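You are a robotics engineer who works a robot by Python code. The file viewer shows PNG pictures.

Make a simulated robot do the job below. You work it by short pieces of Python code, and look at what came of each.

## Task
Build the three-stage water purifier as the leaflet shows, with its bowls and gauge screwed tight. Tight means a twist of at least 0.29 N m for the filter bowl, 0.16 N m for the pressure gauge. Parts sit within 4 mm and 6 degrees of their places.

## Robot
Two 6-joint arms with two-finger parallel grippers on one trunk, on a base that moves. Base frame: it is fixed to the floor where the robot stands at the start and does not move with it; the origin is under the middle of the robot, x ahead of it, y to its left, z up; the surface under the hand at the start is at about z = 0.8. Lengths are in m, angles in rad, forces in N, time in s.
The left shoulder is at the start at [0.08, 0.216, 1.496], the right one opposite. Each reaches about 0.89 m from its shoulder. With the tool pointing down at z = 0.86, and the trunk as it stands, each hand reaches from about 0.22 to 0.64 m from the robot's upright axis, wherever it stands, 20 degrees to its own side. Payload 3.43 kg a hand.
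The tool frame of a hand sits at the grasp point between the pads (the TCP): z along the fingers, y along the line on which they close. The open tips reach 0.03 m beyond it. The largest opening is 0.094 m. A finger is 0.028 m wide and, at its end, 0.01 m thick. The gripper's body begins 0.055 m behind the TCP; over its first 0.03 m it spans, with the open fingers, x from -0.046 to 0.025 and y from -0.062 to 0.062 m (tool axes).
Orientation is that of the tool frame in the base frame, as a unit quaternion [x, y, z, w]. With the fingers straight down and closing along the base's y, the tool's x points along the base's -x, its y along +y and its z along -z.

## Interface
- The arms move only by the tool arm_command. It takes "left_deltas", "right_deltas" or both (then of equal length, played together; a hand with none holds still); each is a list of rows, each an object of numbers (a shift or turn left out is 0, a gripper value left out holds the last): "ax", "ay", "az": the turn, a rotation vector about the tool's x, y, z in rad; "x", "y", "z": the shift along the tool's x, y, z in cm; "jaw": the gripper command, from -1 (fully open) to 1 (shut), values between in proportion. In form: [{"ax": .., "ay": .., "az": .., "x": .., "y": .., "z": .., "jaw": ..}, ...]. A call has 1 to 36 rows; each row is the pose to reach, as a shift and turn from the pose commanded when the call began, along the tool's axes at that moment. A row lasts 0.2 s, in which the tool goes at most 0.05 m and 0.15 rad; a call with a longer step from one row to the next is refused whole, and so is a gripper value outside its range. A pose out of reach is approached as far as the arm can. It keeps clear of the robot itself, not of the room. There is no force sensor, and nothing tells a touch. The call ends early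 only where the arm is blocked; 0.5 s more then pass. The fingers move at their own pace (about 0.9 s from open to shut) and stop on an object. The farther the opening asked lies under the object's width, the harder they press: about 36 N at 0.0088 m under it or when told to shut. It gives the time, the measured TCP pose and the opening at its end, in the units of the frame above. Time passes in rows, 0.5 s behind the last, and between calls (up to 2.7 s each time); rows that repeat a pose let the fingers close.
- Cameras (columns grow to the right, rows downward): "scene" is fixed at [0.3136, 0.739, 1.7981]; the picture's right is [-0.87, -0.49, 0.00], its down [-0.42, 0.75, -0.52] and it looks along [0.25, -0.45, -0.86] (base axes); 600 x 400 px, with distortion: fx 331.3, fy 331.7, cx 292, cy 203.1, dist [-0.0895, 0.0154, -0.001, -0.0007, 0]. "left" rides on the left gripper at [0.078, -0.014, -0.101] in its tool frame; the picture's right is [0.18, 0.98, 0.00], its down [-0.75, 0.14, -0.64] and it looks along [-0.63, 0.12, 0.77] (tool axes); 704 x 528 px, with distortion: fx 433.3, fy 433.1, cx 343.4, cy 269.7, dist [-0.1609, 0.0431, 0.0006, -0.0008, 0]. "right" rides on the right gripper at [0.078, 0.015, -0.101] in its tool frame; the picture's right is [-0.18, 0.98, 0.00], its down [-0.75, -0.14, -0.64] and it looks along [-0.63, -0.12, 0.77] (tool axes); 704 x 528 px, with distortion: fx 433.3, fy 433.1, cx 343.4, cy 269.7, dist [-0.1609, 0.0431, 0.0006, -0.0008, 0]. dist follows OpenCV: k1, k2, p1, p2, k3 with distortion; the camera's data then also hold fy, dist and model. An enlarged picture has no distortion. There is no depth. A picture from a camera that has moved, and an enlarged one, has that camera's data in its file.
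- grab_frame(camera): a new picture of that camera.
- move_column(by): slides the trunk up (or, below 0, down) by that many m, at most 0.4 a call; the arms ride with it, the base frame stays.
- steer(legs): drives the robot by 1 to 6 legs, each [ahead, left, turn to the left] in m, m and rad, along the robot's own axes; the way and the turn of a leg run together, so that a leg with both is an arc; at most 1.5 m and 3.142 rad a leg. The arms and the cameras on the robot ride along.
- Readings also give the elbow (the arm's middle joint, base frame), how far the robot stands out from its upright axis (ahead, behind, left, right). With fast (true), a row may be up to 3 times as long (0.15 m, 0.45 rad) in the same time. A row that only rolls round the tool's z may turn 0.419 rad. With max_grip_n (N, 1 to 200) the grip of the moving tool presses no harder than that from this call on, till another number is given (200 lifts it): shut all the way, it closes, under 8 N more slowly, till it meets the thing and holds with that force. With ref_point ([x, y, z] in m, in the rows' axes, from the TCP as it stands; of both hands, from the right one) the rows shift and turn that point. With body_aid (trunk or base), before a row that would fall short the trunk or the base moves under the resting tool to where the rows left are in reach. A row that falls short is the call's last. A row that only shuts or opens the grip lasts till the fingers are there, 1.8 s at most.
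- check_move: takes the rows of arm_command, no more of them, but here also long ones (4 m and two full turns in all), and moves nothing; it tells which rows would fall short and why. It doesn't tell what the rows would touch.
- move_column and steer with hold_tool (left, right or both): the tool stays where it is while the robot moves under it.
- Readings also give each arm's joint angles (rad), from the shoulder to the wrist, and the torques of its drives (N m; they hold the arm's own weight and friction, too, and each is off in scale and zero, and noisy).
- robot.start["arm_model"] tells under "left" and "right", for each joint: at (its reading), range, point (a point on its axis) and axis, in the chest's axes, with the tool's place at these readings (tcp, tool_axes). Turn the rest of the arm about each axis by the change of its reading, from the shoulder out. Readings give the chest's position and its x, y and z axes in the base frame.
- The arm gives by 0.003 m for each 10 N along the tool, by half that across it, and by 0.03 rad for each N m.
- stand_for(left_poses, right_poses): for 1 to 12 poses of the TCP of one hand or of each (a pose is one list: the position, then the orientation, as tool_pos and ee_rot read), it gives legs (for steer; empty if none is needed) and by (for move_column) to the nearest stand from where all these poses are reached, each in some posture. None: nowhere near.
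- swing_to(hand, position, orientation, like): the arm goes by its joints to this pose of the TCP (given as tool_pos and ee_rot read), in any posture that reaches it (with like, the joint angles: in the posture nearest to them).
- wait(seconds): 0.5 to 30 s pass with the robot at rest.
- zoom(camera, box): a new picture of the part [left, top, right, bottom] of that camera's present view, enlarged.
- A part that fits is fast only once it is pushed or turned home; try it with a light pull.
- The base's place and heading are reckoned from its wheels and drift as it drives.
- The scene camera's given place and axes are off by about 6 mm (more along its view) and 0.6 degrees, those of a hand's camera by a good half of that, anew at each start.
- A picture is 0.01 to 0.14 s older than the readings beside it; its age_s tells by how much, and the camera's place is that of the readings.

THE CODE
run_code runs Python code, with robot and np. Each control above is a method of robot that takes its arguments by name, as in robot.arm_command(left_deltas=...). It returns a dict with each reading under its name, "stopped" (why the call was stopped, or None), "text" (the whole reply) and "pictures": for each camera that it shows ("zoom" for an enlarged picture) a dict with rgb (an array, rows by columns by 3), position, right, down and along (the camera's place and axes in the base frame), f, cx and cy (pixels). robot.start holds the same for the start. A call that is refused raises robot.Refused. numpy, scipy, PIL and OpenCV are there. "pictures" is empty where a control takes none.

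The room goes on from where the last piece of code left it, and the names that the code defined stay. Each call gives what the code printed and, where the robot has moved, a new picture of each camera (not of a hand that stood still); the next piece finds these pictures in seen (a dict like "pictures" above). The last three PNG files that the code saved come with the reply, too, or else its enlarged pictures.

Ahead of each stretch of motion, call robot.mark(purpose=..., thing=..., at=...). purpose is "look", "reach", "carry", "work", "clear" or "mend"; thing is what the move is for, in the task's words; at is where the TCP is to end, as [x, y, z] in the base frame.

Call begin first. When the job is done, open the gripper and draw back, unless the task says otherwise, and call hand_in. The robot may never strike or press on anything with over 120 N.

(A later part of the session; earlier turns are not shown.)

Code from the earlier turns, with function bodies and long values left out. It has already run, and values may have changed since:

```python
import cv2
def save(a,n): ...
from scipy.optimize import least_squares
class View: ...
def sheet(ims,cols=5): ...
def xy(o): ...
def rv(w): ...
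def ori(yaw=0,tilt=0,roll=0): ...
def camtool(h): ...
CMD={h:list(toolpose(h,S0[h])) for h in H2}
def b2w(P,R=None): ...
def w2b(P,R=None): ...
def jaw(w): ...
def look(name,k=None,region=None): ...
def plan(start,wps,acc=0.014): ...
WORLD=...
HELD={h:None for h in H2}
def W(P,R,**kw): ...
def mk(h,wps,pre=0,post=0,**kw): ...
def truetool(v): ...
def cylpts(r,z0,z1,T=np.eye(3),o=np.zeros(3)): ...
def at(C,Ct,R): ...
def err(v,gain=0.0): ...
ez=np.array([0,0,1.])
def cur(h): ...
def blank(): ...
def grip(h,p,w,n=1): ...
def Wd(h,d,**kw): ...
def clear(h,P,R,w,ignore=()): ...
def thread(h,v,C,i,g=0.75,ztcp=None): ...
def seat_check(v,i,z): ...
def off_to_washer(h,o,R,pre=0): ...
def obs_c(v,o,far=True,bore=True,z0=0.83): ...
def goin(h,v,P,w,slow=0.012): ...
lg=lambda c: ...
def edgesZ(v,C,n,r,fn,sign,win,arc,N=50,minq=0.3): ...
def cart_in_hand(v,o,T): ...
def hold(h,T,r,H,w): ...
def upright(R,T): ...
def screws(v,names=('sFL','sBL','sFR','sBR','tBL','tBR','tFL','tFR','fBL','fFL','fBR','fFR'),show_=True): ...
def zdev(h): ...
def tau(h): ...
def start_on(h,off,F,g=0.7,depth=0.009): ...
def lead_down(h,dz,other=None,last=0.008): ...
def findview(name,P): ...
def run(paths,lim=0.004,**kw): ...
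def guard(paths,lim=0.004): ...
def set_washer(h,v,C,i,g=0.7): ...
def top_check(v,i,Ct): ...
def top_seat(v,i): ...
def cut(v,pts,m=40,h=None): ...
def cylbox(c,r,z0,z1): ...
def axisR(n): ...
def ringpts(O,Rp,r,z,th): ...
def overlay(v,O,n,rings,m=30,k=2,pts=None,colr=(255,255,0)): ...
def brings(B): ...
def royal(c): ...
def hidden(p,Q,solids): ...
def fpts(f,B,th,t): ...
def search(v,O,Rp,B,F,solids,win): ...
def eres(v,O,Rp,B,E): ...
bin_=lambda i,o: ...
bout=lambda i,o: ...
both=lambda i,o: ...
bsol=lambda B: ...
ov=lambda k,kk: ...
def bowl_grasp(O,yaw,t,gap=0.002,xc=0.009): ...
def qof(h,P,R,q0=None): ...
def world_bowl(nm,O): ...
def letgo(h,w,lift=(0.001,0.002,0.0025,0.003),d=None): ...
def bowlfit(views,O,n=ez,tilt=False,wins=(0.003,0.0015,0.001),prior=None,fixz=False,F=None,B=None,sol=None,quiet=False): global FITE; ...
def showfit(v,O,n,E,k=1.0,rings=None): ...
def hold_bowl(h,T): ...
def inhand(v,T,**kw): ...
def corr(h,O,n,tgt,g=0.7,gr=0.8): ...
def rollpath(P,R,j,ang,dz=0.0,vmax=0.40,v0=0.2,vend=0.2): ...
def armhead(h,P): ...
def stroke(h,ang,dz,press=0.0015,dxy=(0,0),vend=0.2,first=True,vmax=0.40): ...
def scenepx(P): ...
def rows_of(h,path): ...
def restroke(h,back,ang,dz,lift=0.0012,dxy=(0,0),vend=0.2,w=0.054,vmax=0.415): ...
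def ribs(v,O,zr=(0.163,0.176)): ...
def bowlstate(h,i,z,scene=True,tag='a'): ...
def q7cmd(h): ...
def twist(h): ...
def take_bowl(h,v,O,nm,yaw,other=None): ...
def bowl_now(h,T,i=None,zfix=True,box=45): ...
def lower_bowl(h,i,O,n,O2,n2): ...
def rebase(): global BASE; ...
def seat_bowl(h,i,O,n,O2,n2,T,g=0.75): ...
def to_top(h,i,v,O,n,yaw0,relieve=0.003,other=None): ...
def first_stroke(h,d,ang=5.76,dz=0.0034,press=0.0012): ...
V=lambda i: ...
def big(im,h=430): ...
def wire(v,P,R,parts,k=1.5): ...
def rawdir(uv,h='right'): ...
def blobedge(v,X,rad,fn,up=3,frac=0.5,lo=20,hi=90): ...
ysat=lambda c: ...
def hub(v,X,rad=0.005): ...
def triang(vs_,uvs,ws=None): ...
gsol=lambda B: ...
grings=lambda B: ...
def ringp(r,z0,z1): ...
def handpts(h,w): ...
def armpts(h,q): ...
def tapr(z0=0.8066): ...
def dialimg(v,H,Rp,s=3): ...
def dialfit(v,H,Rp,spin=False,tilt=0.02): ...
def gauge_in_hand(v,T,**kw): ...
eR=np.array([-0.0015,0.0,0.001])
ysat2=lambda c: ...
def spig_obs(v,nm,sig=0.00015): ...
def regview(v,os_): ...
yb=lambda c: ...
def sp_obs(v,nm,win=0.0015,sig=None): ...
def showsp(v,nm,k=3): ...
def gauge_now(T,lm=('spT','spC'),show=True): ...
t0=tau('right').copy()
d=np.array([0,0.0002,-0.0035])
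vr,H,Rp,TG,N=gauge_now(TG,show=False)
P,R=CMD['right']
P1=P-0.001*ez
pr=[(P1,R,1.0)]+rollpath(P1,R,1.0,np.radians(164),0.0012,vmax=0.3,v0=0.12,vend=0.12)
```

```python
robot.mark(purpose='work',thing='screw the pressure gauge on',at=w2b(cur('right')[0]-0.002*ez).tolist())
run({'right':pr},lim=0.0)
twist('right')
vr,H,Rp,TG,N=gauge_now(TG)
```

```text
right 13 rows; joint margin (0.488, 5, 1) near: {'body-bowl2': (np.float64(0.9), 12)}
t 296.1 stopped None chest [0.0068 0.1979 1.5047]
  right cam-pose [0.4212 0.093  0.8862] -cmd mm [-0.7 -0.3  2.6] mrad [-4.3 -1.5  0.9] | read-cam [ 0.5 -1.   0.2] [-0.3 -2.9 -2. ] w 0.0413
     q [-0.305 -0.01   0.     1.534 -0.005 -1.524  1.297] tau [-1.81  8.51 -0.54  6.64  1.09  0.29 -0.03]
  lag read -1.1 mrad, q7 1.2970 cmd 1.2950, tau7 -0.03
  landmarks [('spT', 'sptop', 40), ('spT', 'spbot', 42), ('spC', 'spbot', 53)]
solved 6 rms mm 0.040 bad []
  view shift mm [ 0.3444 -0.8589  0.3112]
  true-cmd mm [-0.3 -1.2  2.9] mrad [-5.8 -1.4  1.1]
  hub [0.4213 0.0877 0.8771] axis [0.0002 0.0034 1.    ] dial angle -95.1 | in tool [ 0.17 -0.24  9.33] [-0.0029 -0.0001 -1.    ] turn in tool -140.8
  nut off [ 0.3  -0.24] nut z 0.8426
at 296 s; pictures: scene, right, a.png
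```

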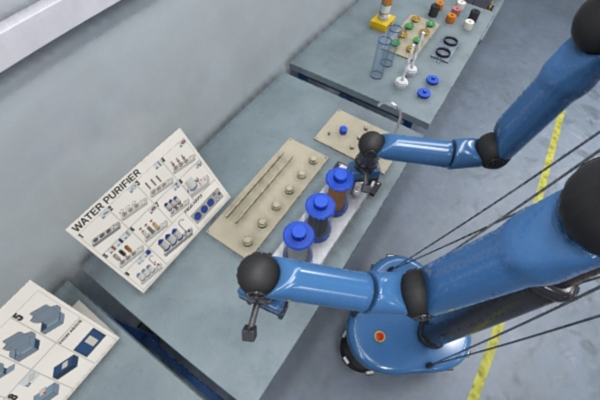

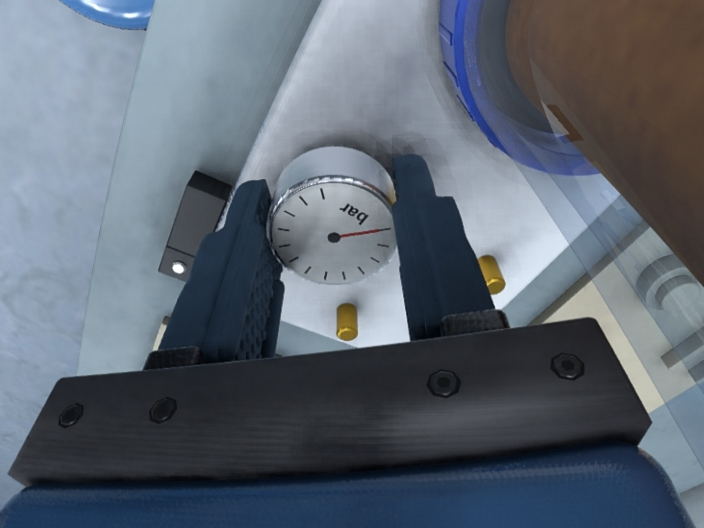

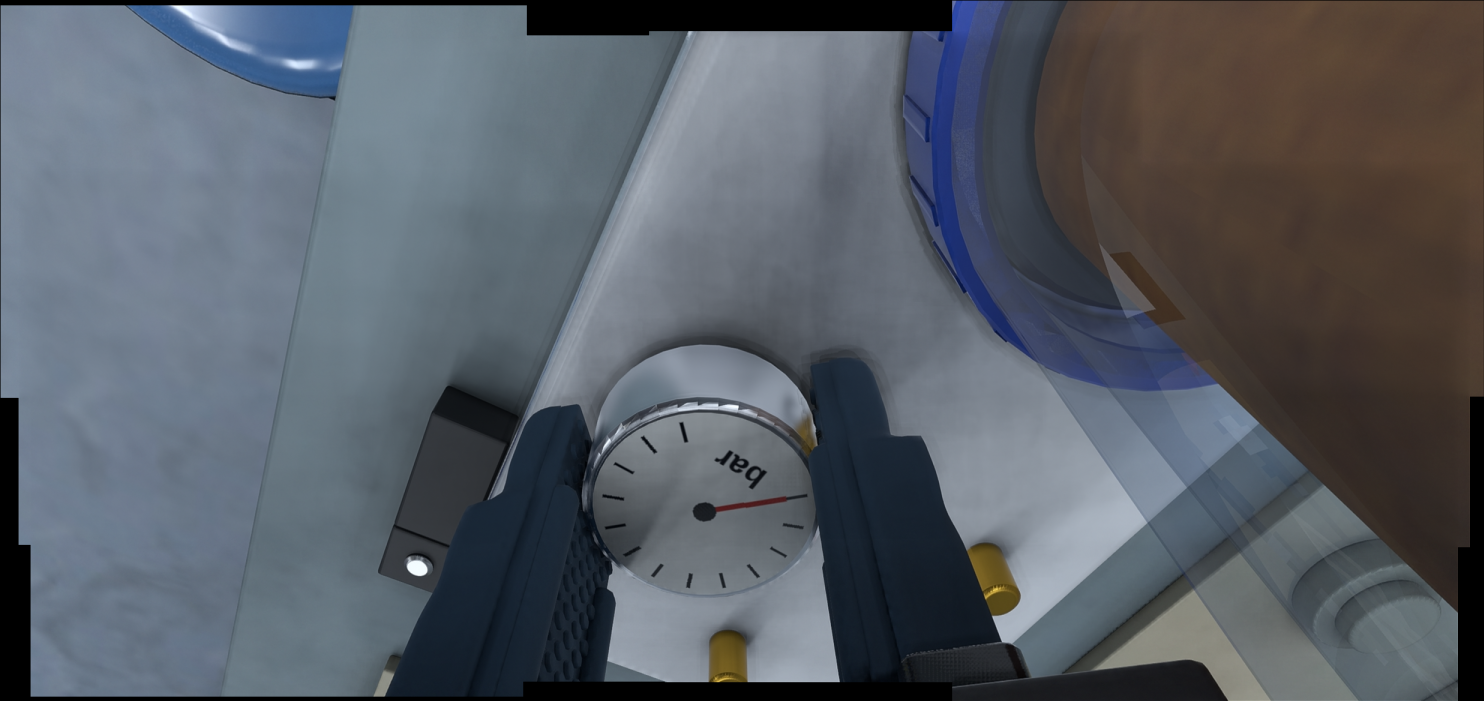

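```python
def restroke(h,back,ang,dz,lift=0.0012,dxy=None,vend=0.2,w=0.054,vmax=0.415):
    P,R=CMD[h];j=jaw(w);HELD[h]=dict(w=0.04,pts=np.zeros((2,3)));p=[(P,R,j)]
    if dxy is not None: P=P+np.r_[dxy,lift];lift=0;p+=[(P,R@rv([0,0,-0.08]),j)];R=p[-1][1];back-=0.08
    p+=rollpath(P,R,j,-back,-lift,vmax=0.415,v0=0.25,vend=0.25);P1,R1,_=p[-1]
    p+=[(P1,R1,1.0)]
    return p+rollpath(P1,R1,1.0,ang,dz,vend=vend,vmax=vmax,v0=0.25)
robot.mark(purpose='work',thing='screw the pressure gauge on',at=w2b(cur('right')[0]-0.001*ez).tolist())
run({'right':restroke('right',4.22,4.22,0.0015,lift=0.0018,dxy=(-0.0004,-0.0013),vmax=0.36,vend=0.15)},lim=0.0)
twist('right')
vr,H,Rp,TG,N=gauge_now(TG,show=False) if False else (None,)*3+(TG,None)
v=look('right',3,(0,0,704,400));os_=sp_obs(v,'spT',win=0.0025,sig=0.00015)+sp_obs(v,'spC',win=0.0025,sig=0.00015);regview(v,os_);err(v)
H,Rp,TG=gauge_in_hand(v,TG,spin=True);vr=v;blank()
```

```text
right 27 rows; joint margin (0.074, 6, 12) near: {'finger-bowl2': (np.float64(8.8), 0), 'finger-collar2': (np.float64(9.5), 0), 'body-bowl2': (np.float64(0.9), 0)}
t 303.3 stopped None chest [0.008  0.1991 1.5061]
  right cam-pose [0.4197 0.0916 0.8862] -cmd mm [-1.7 -0.4  2.3] mrad [ 0.6  0.1 -1.4] | read-cam [ 2.3 -0.6 -1.8] [-1.5 -1.9  0.2] w 0.041
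     q [-0.3   -0.012  0.     1.532  0.    -1.518  1.292] tau [ 0.07  8.2  -0.49  7.18  0.1  -0.57 -0.06]
  lag read -1.1 mrad, q7 1.2920 cmd 1.2919, tau7 -0.06
solved 6 rms mm 0.067 bad []
  view shift mm [ 1.6107  0.3026 -1.0138]
  true-cmd mm [-0.1 -0.1  1.3] mrad [ 0.2 -0.8  0.6]
  hub [0.4211 0.0876 0.876 ] axis [0.0004 0.0013 1.    ] dial angle 23.4 | in tool [ 0.19 -0.2   9.1 ] [ 0.0006  0.0018 -1.    ] turn in tool 100.7
at 303 s; pictures: scene, a.png
```

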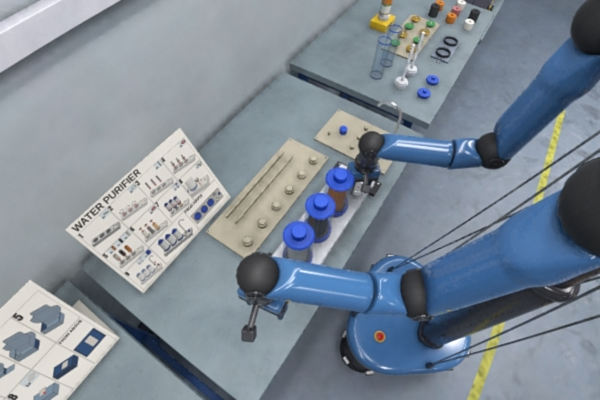

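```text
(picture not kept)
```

```python
def gauge_check(T):
    twist('right');v=look('right',3,(0,0,704,400));os_=[]
    for nm in ('spT','spC'):
        uv=v.proj(np.r_[xy(nm),0.85][None])[0];H_,W_=v.im.shape[:2]
        if 0<uv[0]<W_ and 0<uv[1]<H_: os_+=sp_obs(v,nm,win=0.0025,sig=0.00015)
    if os_: regview(v,os_)
    err(v);H,Rp,T=gauge_in_hand(v,T,spin=True);blank();return v,H,Rp,T
robot.mark(purpose='work',thing='screw the pressure gauge on',at=w2b(cur('right')[0]-0.001*ez).tolist())
run({'right':restroke('right',4.22,4.22,0.0012,lift=0.0006,vmax=0.36,vend=0.12)},lim=0.0)
vr,H,Rp,TG=gauge_check(TG)
```

```text
right 27 rows; joint margin (0.074, 6, 11) near: {'finger-bowl2': (np.float64(9.4), 10), 'finger-collar2': (np.float64(10.5), 1), 'body-bowl2': (np.float64(2.3), 8)}
t 310.6 stopped None chest [0.0079 0.1992 1.5061]
  right cam-pose [0.4211 0.0912 0.8827] -cmd mm [-0.4 -0.8 -0.5] mrad [ 2.6  2.1 -0.5] | read-cam [0.4 1.  1.1] [ 0.1 -1.2  1.1] w 0.0405
     q [-0.3   -0.012  0.     1.529  0.003 -1.517  1.292] tau [ 0.23  8.66 -0.77  8.06 -0.31 -0.5  -0.03]
  lag read 0.6 mrad, q7 1.2920 cmd 1.2919, tau7 -0.03
solved 6 rms mm 0.066 bad []
  view shift mm [-0.0467  1.4962  1.4599]
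  true-cmd mm [-0.4  0.7  1. ] mrad [1.  2.  1.7]
  hub [0.4211 0.0878 0.8754] axis [0.0034 0.0002 1.    ] dial angle 141.5 | in tool [-0.44 -0.3   8.84] [ 0.0002  0.0019 -1.    ] turn in tool -17.4
at 311 s; pictures: scene, a.png
```

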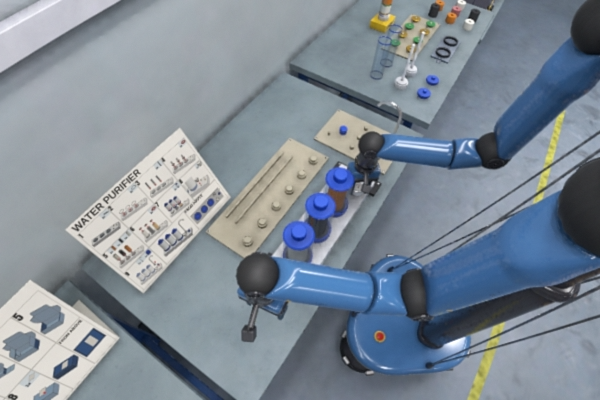

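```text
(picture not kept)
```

```python
robot.mark(purpose='work',thing='screw the pressure gauge on',at=w2b(cur('right')[0]-0.001*ez).tolist())
run({'right':restroke('right',4.22,4.22,0.001,lift=0.0004,vmax=0.33,vend=0.12)},lim=0.0)
vr,H,Rp,TG=gauge_check(TG)
```

```text
right 27 rows; joint margin (0.074, 6, 11) near: {'finger-bowl2': (np.float64(9.4), 10), 'finger-collar2': (np.float64(10.0), 10), 'body-bowl2': (np.float64(2.3), 8)}
t 318.3 stopped None chest [0.0079 0.1995 1.5061]
  right cam-pose [0.4211 0.0916 0.8846] -cmd mm [-0.3 -0.4  1.9] mrad [-0.7 -0.4 -4.8] | read-cam [ 0.7  0.1 -1.3] [0.7 0.4 1. ] w 0.0408
     q [-0.3   -0.012  0.     1.527  0.002 -1.515  1.295] tau [ 0.32  7.4  -0.4   7.19  0.19 -0.53 -0.03]
  lag read -3.8 mrad, q7 1.2950 cmd 1.2919, tau7 -0.03
solved 6 rms mm 0.067 bad []
  view shift mm [ 0.1496  0.7944 -0.868 ]
  true-cmd mm [-0.2  0.4  1.1] mrad [-1.6  0.1 -2.9]
  hub [0.4212 0.0878 0.8741] axis [-0.0006  0.0024  1.    ] dial angle -100.5 | in tool [-0.14 -0.19  9.57] [ 0.0011 -0.0001 -1.    ] turn in tool -135.6
at 318 s; pictures: scene, a.png
```

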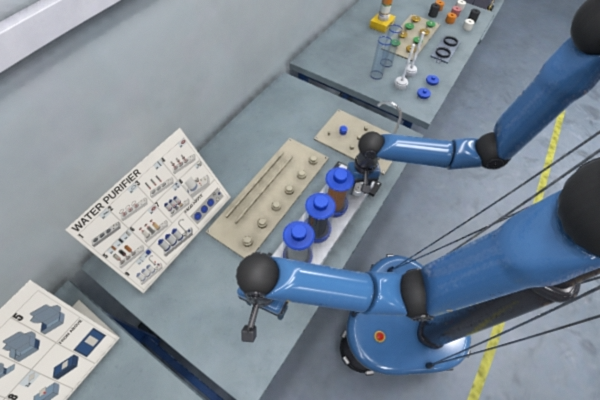

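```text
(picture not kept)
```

```python
robot.mark(purpose='work',thing='screw the pressure gauge tight',at=w2b(cur('right')[0]-0.001*ez).tolist())
run({'right':restroke('right',4.22,4.22,0.0006,lift=0.0004,vmax=0.3,vend=0.07)},lim=0.0)
vr,H,Rp,TG=gauge_check(TG)
```

```text
right 29 rows; joint margin (0.074, 6, 11) near: {'finger-bowl2': (np.float64(9.4), 10), 'finger-collar2': (np.float64(9.5), 10), 'body-bowl2': (np.float64(2.3), 8)}
t 326.8 stopped None chest [0.0078 0.1984 1.5065]
  right cam-pose [0.4212 0.0914 0.8821] -cmd mm [-0.3 -0.6 -0.3] mrad [3.9 3.4 0.9] | read-cam [-1.6 -0.4  1.7] [ 0.7  1.  -2.1] w 0.0407
     q [-0.297 -0.012  0.     1.527  0.005 -1.517  1.288] tau [ 0.63 10.81 -0.27  9.2  -0.07 -0.32  0.01]
  lag read -1.1 mrad, q7 1.2880 cmd 1.2919, tau7 0.01
solved 6 rms mm 0.059 bad []
  view shift mm [0.1129 0.6838 0.9976]
  true-cmd mm [-0.2  0.1  0.7] mrad [2.6 2.8 1.9]
  hub [0.421  0.0878 0.8734] axis [-0.0013  0.0013  1.    ] dial angle 68.7 | in tool [ 0.26 -0.25  9.74] [ 0.0055 -0.0012 -1.    ] turn in tool 55.5
at 327 s; pictures: scene, a.png
```

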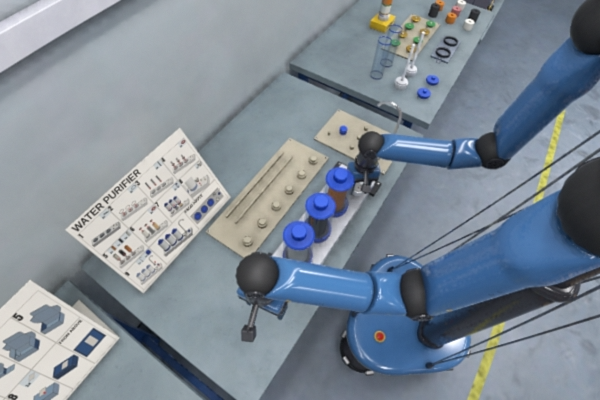

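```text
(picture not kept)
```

```python
P,R=CMD['right']
robot.mark(purpose='work',thing='last twist of the pressure gauge',at=w2b(cur('right')[0]).tolist())
run({'right':[(P,R,1.0)]+[(P,R@rv([0,0,a]),1.0) for a in (0.02,0.05,0.08)]},lim=0.0,max_grip_n=26)
vr,H,Rp,TG=gauge_check(TG)
```

```text
right 4 rows; joint margin (0.495, 5, 3) near: {'body-bowl2': (np.float64(2.3), 0), 'cam-bowl2': (np.float64(10.4), 3)}
t 327.9 stopped None chest [0.0075 0.1985 1.5065]
  right cam-pose [0.4204 0.0923 0.8832] -cmd mm [-1.1  0.3  0.7] mrad [-2.8  1.1 14.1] | read-cam [1.3 1.4 0.1] [ 1.  -0.1 -1.5] w 0.0408
     q [-0.304 -0.012  0.     1.527  0.    -1.517  1.36 ] tau [ 0.6  10.25 -0.39 10.04  0.   -0.36  0.33]
  lag read 12.6 mrad, q7 1.3600 cmd 1.3718, tau7 0.33
solved 6 rms mm 0.064 bad []
  view shift mm [0.5482 0.6492 0.062 ]
  true-cmd mm [-0.5  0.9  0.8] mrad [-4.3  0.6 15.2]
  hub [0.421  0.088  0.8733] axis [-0.0015  0.0032  1.    ] dial angle 68.6 | in tool [-0.52 -0.22  9.95] [ 0.0001 -0.0023 -1.    ] turn in tool 51.8
at 328 s; pictures: scene, right, a.png
```

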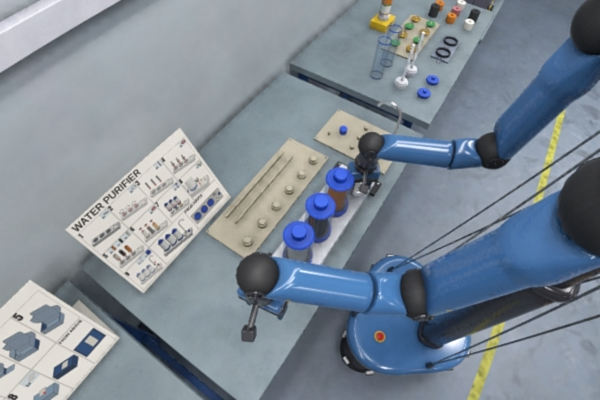

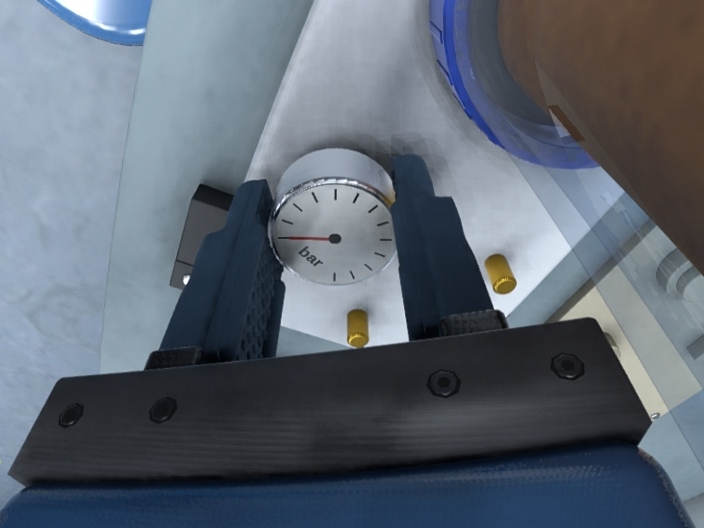

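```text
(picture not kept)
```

```python
WORLD['gauge']=(*xy('spG'),0.021,0.8,0.8735)
vlf=View('scene',6,(120,160,235,265))
a=cv2.resize(vlf.im.astype(np.uint8),None,fx=2,fy=2,interpolation=cv2.INTER_CUBIC)
CPp=dict(R=0.0133,zs=0.0235,Rt=0.0108,zt=0.0255)
CF=[dict(n_='bot',k='ring',g=lambda B:(B['R'],0.0),arc=(0,75),fn='bg',s=1,chk=bin_,n=30),
    dict(n_='far',k='ring',g=lambda B:(B['R'],B['zs']),arc=(180,80),fn='bg',s=1,chk=bin_,n=30),
    dict(n_='flat',k='ring',g=lambda B:(B['Rt'],B['zt']),arc=(0,180),fn='lum',s=0,chk=both,n=40,min=0.25,w=0.5),
    dict(n_='side',k='side',g=lambda B:(B['R'],0,B['zs']),fn='bg',s=1,chk=bin_,n=6)]
csol=lambda B:[(0,B['R'],0,B['zs'])]
cv_=[V(i) for i in (37,2,26,32,36,51,86,65,0,3,135) ]
Oc=np.r_[0.5835,-0.1785,0.8066]
save(sheet([big(overlay(v,Oc,ez,[(CPp['R'],0),(CPp['R'],CPp['zs']),(CPp['Rt'],CPp['zt'])],k=3,m=25),300) for v in cv_[:10]],5),'b.png');save(a,'a.png')
```

```text
at 328 s; pictures: b.png, a.png
```

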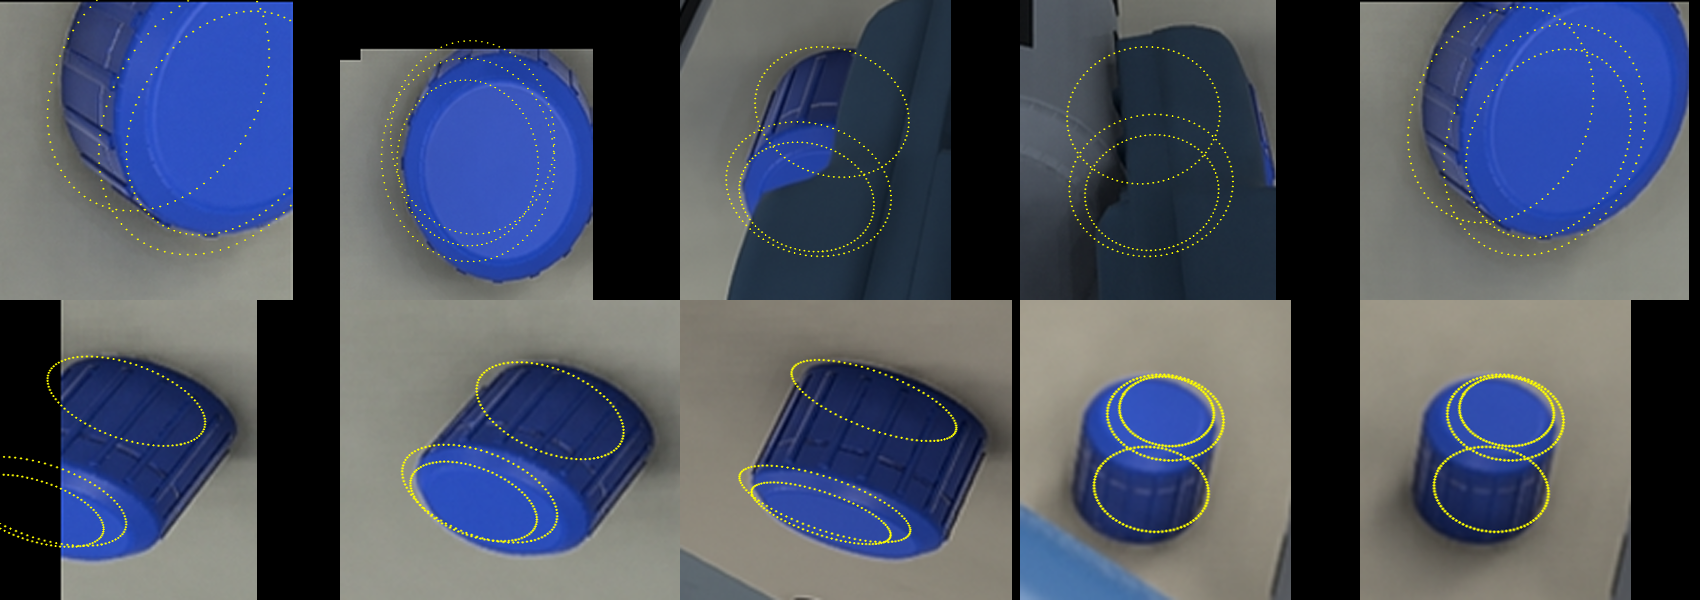

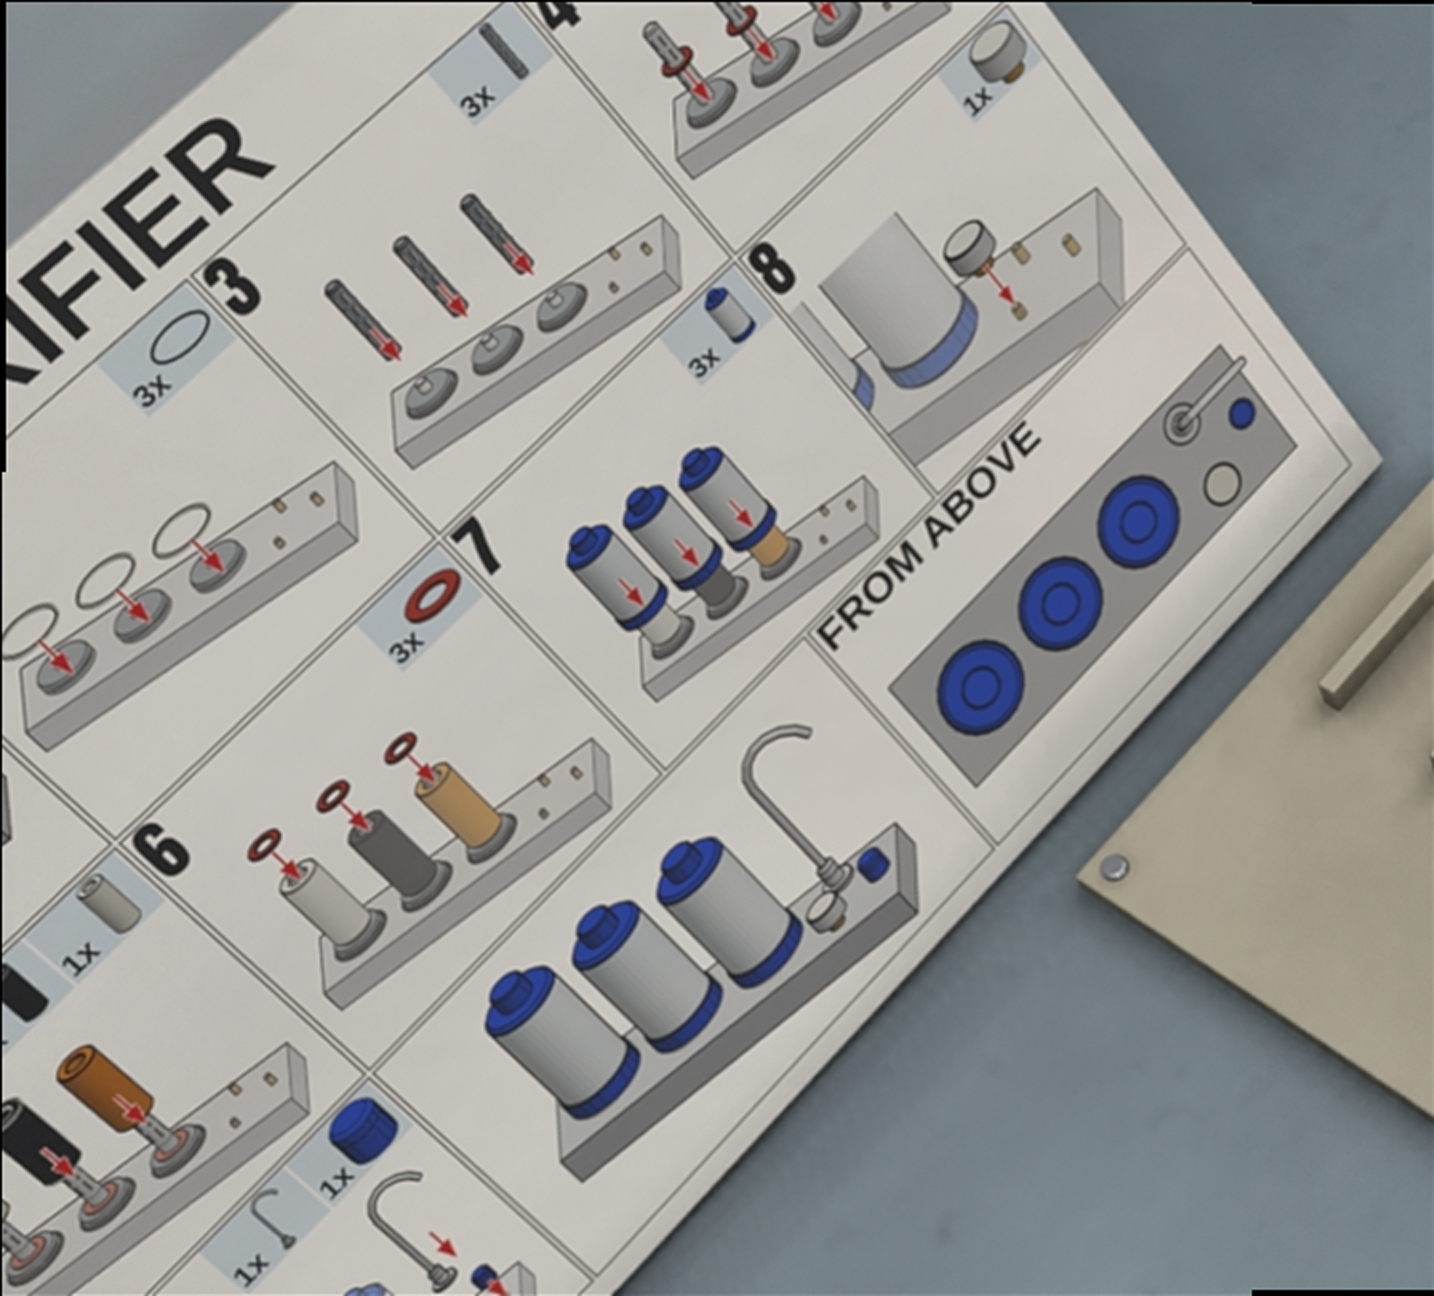

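```python
CPp=dict(R=0.015,zs=0.0225,Rt=0.012,zt=0.025);Oc=np.r_[0.587,-0.1765,0.8066]
cv_=[V(i) for i in (37,2,36,51,86,65,0,3)]
keys=['R','zs','Rt','zt'];offs=np.zeros((len(cv_),3))
for win in (0.0025,0.0015,0.001,0.0007):
    Es=[search(v,Oc+offs[k],np.eye(3),CPp,CF,csol,win) for k,v in enumerate(cv_)]
    def f(x):
        B=dict(CPp);B.update(zip(keys,x));of=x[7:].reshape(-1,3);return np.concatenate([eres(v,x[4:7]+of[k],np.eye(3),B,Es[k]) for k,v in enumerate(cv_)]+[of.ravel()/0.0003])
    s=least_squares(f,np.r_[[CPp[k] for k in keys],Oc,offs.ravel()],loss='soft_l1',x_scale=0.001,max_nfev=30);CPp.update(zip(keys,s.x));Oc=s.x[4:7];offs=s.x[7:].reshape(-1,3)
print({k:round(float(x)*1e3,1) for k,x in CPp.items()},Oc,np.round(offs*1e3,1))
crings=lambda B:[(B['R'],0),(B['R'],B['zs']),(B['Rt'],B['zt'])]
save(sheet([big(overlay(v,Oc+offs[k],ez,crings(CPp),k=3,m=20,pts=np.vstack([e['uv'] for e in Es[k]])),330) for k,v in enumerate(cv_)],4),'b.png')
WORLD['cap']=(Oc[0],Oc[1],0.0153,0.8,Oc[2]+CPp['zt'])
def cap_grasp(O,yaw,t,gap=0.005,xc=0.005):
    R=ori(yaw,t);tr=np.radians(t);fw=np.array([np.cos(np.radians(yaw)),np.sin(np.radians(yaw)),0])
    return np.asarray(O)+ez*(gap+0.03*np.cos(tr)+0.014*np.sin(tr))-fw*(0.03*np.sin(tr)-xc*np.cos(tr)),R
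for t in (0,10,15,20,25): print(t,[(y,round(float(qof('right',*cap_grasp(Oc,y,t))[1]),2)) for y in (-40,-18,0,20)])
for y in (-20,0,20,40,60): print(y,clear('right',*cap_grasp(np.r_[xy('spC'),0.8393],y,20),0.046,ignore=('spC','housing')))
print(list(WORLD))
```

```text
{'R': 15.0, 'zs': 23.2, 'Rt': 11.6, 'zt': 25.9} [ 0.5851 -0.1738  0.808 ] [[-0.1 -0.4 -0.1]
 [ 0.1  0.2  0.1]
 [ 0.3 -0.2  0.3]
 [-0.1  0.  -0.1]
 [ 0.1  0.   0.2]
 [-0.4  0.1  0.1]
 [ 0.1  0.1 -0.1]
 [ 0.1  0.1 -0.1]]
0 [(-40, -9.0), (-18, -9.0), (0, -9.0), (20, -9.0)]
10 [(-40, 0.3), (-18, 0.33), (0, 0.31), (20, 0.25)]
15 [(-40, 0.43), (-18, 0.46), (0, 0.44), (20, 0.37)]
20 [(-40, 0.51), (-18, 0.56), (0, 0.53), (20, 0.44)]
25 [(-40, 0.57), (-18, 0.62), (0, 0.6), (20, 0.49)]
-20 [(10.8, 'gauge'), (47.4, 'gauge'), (72.7, 'gauge')]
0 [(5.6, 'gauge'), (47.4, 'gauge'), (88.8, 'gauge')]
20 [(10.4, 'gauge'), (52.6, 'gauge'), (108.4, 'gauge')]
40 [(9.3, 'gauge'), (60.6, 'gauge'), (114.2, 'arch0')]
60 [(11.2, 'gauge'), (67.0, 'gauge'), (67.6, 'tap')]
['cap', 'tap', 'spT', 'spC', 'tapfoot', 'arch0', 'arch1', 'arch2', 'arch3', 'arch4', 'arch5', 'arch6', 'arch7', 'arch8', 'arch9', 'arch10', 'arch11', 'arch12', 'arch13', 'arch14', 'arch15', 'bowl1', 'knob1', 'collar1', 'bowl2', 'knob2', 'collar2', 'bowl0', 'knob0', 'collar0', 'gauge']
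at 328 s; pictures: b.png
```

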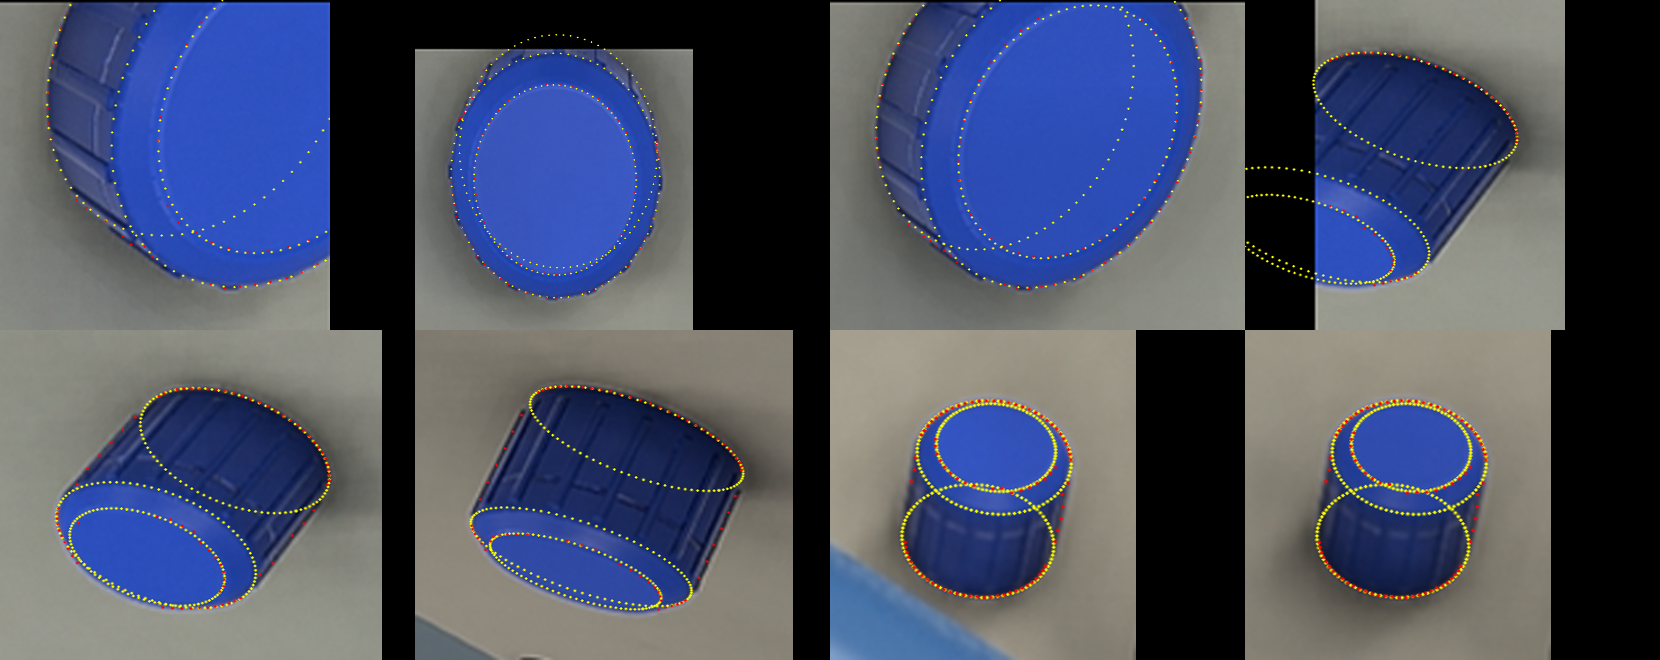

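```python
CB=0.001   # the cap's true rim lies about this much under the fitted ring
P,R=CMD['right'];j=jaw(0.052);HELD['right']=None;Pw,Rw=b2w(P,R)
PgC,RC=cap_grasp(Oc,-30,12,gap=0.004,xc=0.003);Ph=PgC-0.031*RC[:,2]-eR
pr=[(P,R,j)]
pr+=plan(pr[-1],[W(Pw+[-0.001,-0.0022,0.005],ori(-57),v=0.006,blend=0.003),W(Pw+[-0.001,-0.003,0.034],ori(-50),v=0.02,blend=0.008),W([0.445,0.01,0.92],ori(-42,3),blend=0.04),W(Ph+0.022*ez-0.012*RC[:,2]*[1,1,0],RC,blend=0.025),W(Ph,RC,v=0.012)])
robot.mark(purpose='reach',thing='blue cap (after letting go of the gauge)',at=w2b(PgC).tolist())
run({'right':pr},lim=0.0,max_grip_n=200)
vr=look('right');err(vr)
capfit=lambda v,O,n=ez,**kw:bowlfit([v],O,n,F=CF,B=CPp,sol=csol,**kw)
O,n=capfit(vr,Oc,fixz=0.0005,wins=(0.004,0.002,0.001));print((O-Oc)*1e3)
a=showfit(vr,O,n,FITE[0],k=2,rings=crings(CPp))
vF=View('right',4,(130,130,300,380));vF2=View('right',4,(390,130,560,350))
save(a,'a.png');save(np.hstack([big(vF.im,900),big(vF2.im,900)]),'b.png')
```

```text
right 17 rows; joint margin (0.389, 5, 6) near: {'finger-collar2': (np.float64(11.3), 0), 'finger-gauge': (np.float64(3.1), 4), 'body-bowl2': (np.float64(2.9), 0), 'cam-bowl2': (np.float64(10.4), 0)}
t 332.1 stopped None chest [0.007  0.1983 1.5062]
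  right cam-pose [ 0.5775 -0.1644  0.8741] -cmd mm [-1.  -0.1  0.5] mrad [ 0.7  5.3 -6.5] | read-cam [ 1.6 -0.4  0. ] [ 1.4  0.2 -0.3] w 0.0513
     q [ 0.29   0.379  0.     0.963 -0.059 -1.145  0.274] tau [-0.39 17.72 -0.52  8.42  0.02  0.26 -0.05]
  true-cmd mm [-1.  -0.1  0.5] mrad [ 0.7  5.3 -6.5]
 fit O [ 0.5862 -0.1737  0.8077] axis [-0.  0.  1.] sd [0.11 0.09 0.18 0.   0.  ] rms 0.59 [{'bot': 25, 'far': 30, 'flat': 22, 'side': 6}]
[ 1.094   0.1439 -0.2569]
at 332 s; pictures: scene, right, a.png, b.png
```

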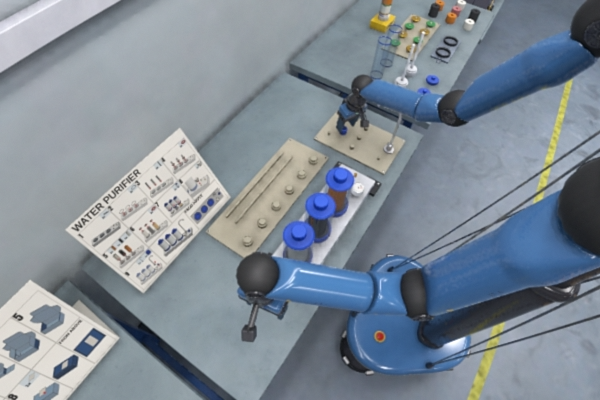

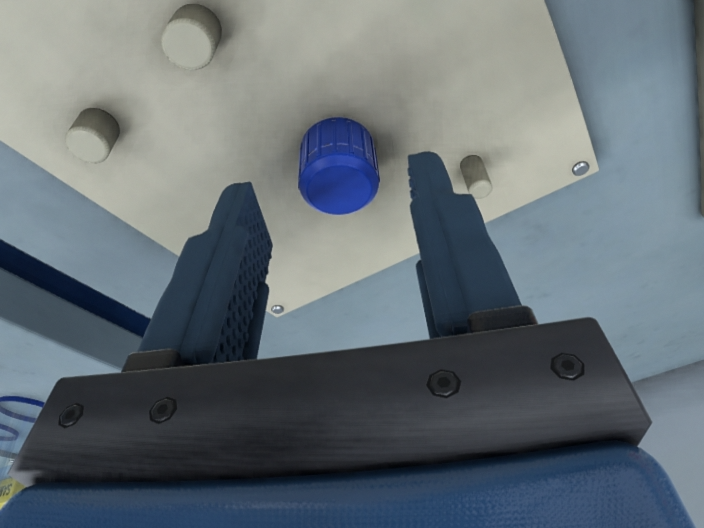

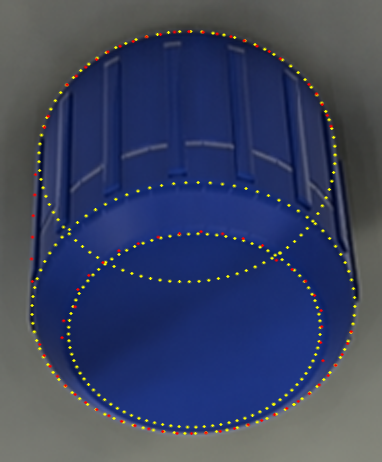

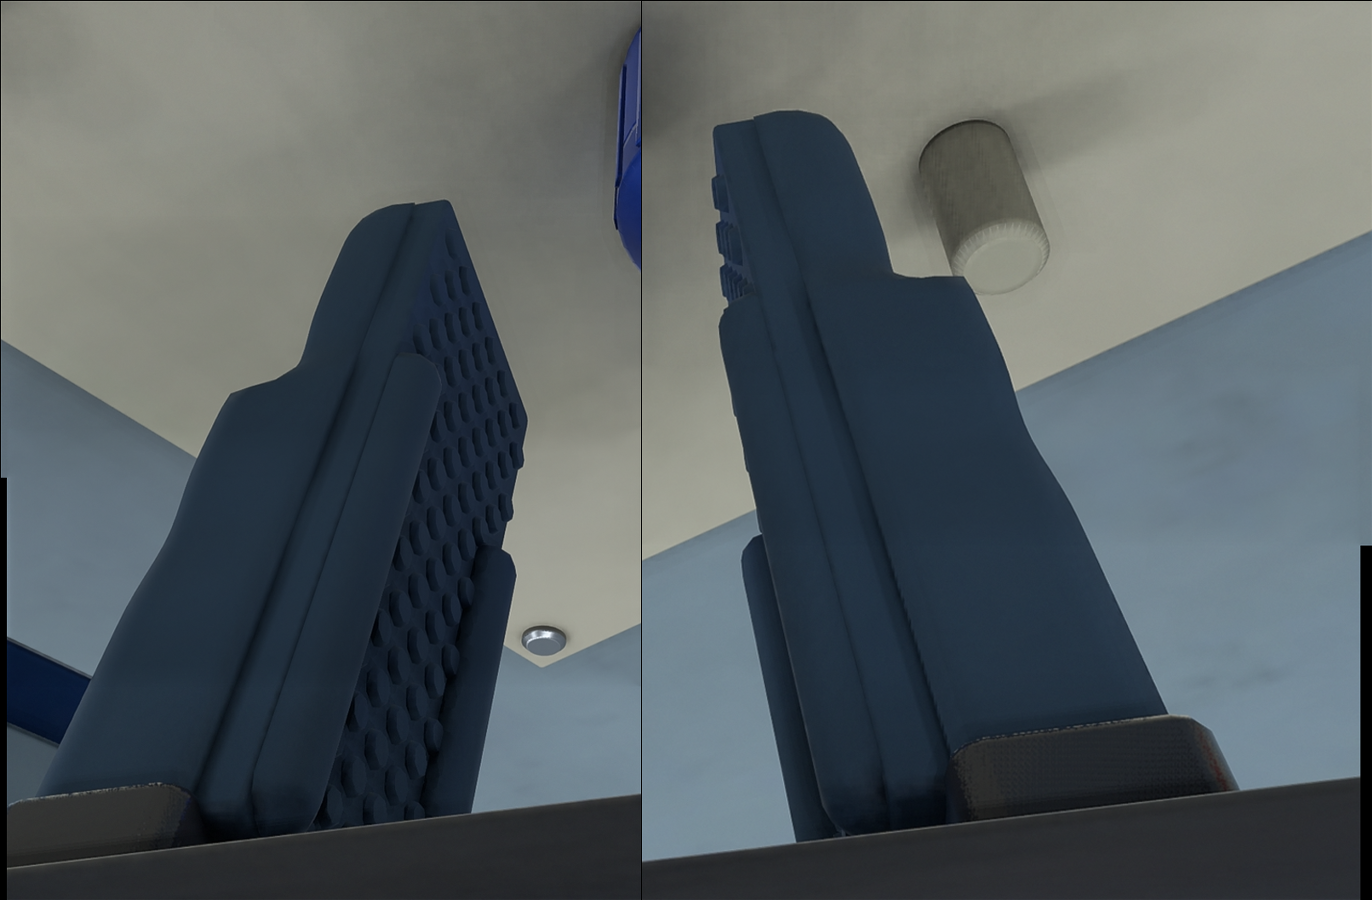

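```python
def tool_on_y(v,uv,y):
    pc,Rc=camtool(v.name);d=Rc@v.dirs(np.array([uv],float))[0];return (pc+d*(y-pc[1])/d[1])*1e3
k=vF.im.shape[0]/900;w2=0.0513/2
for nm,uv,y in (('tip near',(448,201),-w2),('tip far',(527,417),-w2),('near ridge start',(405,355),-w2),('near ridge end',(258,800),-w2),('near ridge crest',(441,385),-w2+0.002),('near ridge crest end',(318,815),-w2+0.002),('far ridge start',(514,565),-w2+0.002),('far ridge at rail',(473,812),-w2+0.002)):
    print(nm,np.round(tool_on_y(vF,np.array(uv)*k,y),1))
OC=O.copy();Pg,_=cap_grasp(OC,-30,12,gap=0.004,xc=0.003);d=Pg-truetool(vr)[0];print(d);WORLD.pop('cap',None)
robot.mark(purpose='reach',thing='blue cap',at=w2b(Pg).tolist())
run({'right':grip('right',mk('right',[Wd('right',d,v=0.009)]),0.020)})
vr=look('right',3,(180,60,500,330));err(vr)
O,n=capfit(vr,OC,tilt=0.02,fixz=0.0007);P,R=truetool(vr);TC=(R.T@(O-P),R.T@n);print(TC)
save(showfit(vr,O,n,FITE[0],k=1.5,rings=crings(CPp)),'a.png')
```

```text
tip near [ 15.  -25.6  27. ]
tip far [-11.2 -25.6  27.4]
near ridge start [ 13.7 -25.6   3. ]
near ridge end [ 13.6 -25.6 -43.4]
near ridge crest [ 10.3 -23.6   2.9]
near ridge crest end [ 10.  -23.6 -42.1]
far ridge start [-10.8 -23.6   3.2]
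far ridge at rail [-12.2 -23.6 -24.6]
[ 0.0062 -0.003  -0.0301]
  right 5 rows; joint margin (0.362, 3, 3) near: {'finger-table': (np.float64(5.2), 3)}
t 334.1 stopped None chest [0.0067 0.1984 1.5062]
  right cam-pose [ 0.5829 -0.1683  0.8436] -cmd mm [-1.8 -0.9  0.1] mrad [-1.1  3.7  1.2] | read-cam [-0.4 -0.8 -0.3] [2.3 2.2 2.2] w 0.029
     q [ 0.293  0.461  0.     0.724 -0.061 -0.988  0.271] tau [ 0.1  18.71 -0.42  7.8   0.03  0.24 -0.05]
  true-cmd mm [-1.8 -0.9  0.1] mrad [-1.1  3.7  1.2]
 fit O [ 0.5861 -0.1752  0.8086] axis [-0.0038  0.0082  1.    ] sd [0.13 0.14 0.2  6.53 5.56] rms 1.14 [{'bot': 22, 'far': 19, 'flat': 15, 'side': 4}]
(array([ 0.0031, -0.0002,  0.0351]), array([-0.198 ,  0.0024, -0.9802]))
at 334 s; pictures: scene, right, a.png
```

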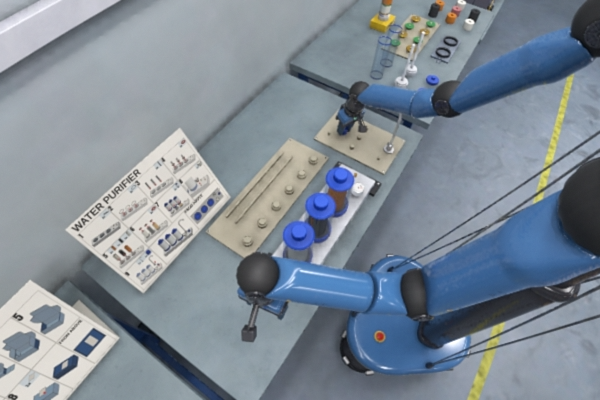

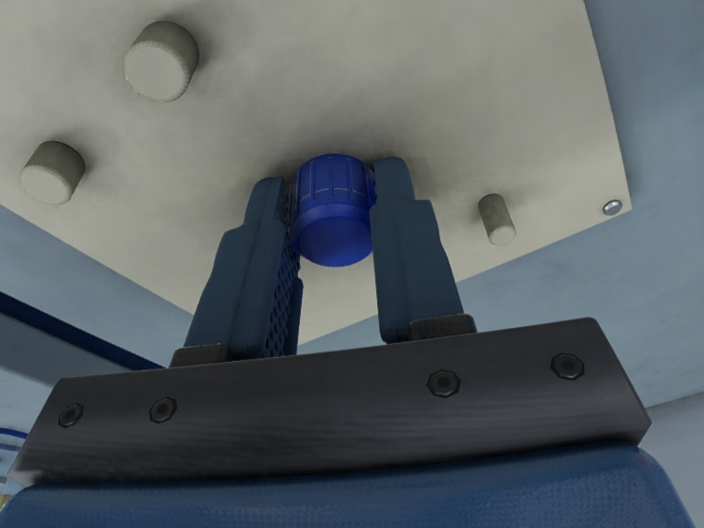

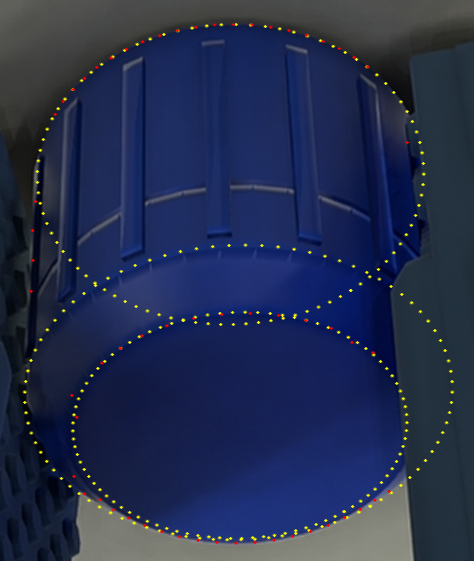

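```python
TC=(TC[0],R.T@ez)     # it stood upright when gripped; the short cap's own lean fit is too noisy
HELD['right']=dict(w=0.029,pts=cylpts(0.0153,-0.001,0.026,T=rv(np.cross(ez,TC[1])/np.linalg.norm(np.cross(ez,TC[1]))*np.arccos(TC[1][2])),o=TC[0]))
R1=upright(ori(-30,12),TC);ZS=0.8553
Pt=at(np.r_[xy('spC'),ZS+0.024],TC[0],R1)-np.array([-0.001,0,0.001]);P0,Q0=cur('right');u=(P0-Pt)*[1,1,0];u/=np.linalg.norm(u)
pr=mk('right',[W(P0+0.018*ez,Q0,v=0.007,blend=0.003),W(P0+0.06*ez-0.02*u,Q0,blend=0.025),W(Pt+0.02*u+0.012*ez,R1,blend=0.015),W(Pt,R1,v=0.008)])
robot.mark(purpose='carry',thing='blue cap over the end spigot',at=w2b(Pt).tolist())
run({'right':pr})
def cap_now(T,lm=('spT','spC'),tag='a'):
    v=look('right',3,(0,0,704,330));os_=[]
    for nm in lm:
        uv=v.proj(np.r_[xy(nm),0.85][None])[0];H_,W_=v.im.shape[:2]
        if 0<uv[0]<W_ and 0<uv[1]<H_: os_+=sp_obs(v,nm,win=0.0025,sig=0.00015)
    print('  landmarks',[(o['obj'],o['feat'],o['n']) for o in os_])
    if os_: regview(v,os_)
    err(v);P,R=truetool(v);O0=P+R@T[0]
    O,n=capfit(v,O0,R@T[1],tilt=0.005,prior=lambda o,a:(o-O0)/0.0006,quiet=True);print('  cap O',np.round(O,4),'axis',np.round(n,4),'off',np.round((O[:2]-xy('spC'))*1e3,2),'in-hand change',np.round((R.T@(O-P)-T[0])*1e3,2))
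    im=v.im.astype(np.uint8).copy()
    for p in np.vstack([o['uv'] for o in os_]+[e['uv'] for e in FITE[0]]): cv2.circle(im,tuple(p.round().astype(int)),2,(255,0,0),-1)
    save(cv2.resize(im,None,fx=0.65,fy=0.65,interpolation=cv2.INTER_AREA),tag+'.png');return v,O,n
vr,O,n=cap_now(TC)
```

```text
right 14 rows; joint margin (0.413, 3, 0) near: {'finger-table': (np.float64(11.6), 0), 'held-table': (np.float64(7.8), 0)}
t 337.3 stopped None chest [0.0067 0.1985 1.5062]
  right cam-pose [0.4501 0.0305 0.915 ] -cmd mm [-1.  -1.1  1.7] mrad [0.7 0.7 1.8] | read-cam [ 1.1  0.2 -1.3] [-0.7  0.  -0.5] w 0.029
     q [-0.19  -0.066  0.     1.669 -0.14  -1.452  0.733] tau [-0.24  9.55 -0.25  8.8   0.04  0.1  -0.16]
  landmarks [('spT', 'sptop', 60), ('spT', 'spbot', 60), ('spC', 'sptop', 57), ('spC', 'spbot', 60)]
solved 6 rms mm 0.093 bad []
  view shift mm [ 0.7075  0.4916 -0.143 ]
  true-cmd mm [-0.3 -0.6  1.5] mrad [0.3 2.6 3.6]
  cap O [0.4543 0.0243 0.8799] axis [0.     0.0027 1.    ] off [ 0.61 -0.53] in-hand change [ 0.02  0.07 -0.04]
at 337 s; pictures: scene, right, a.png
```

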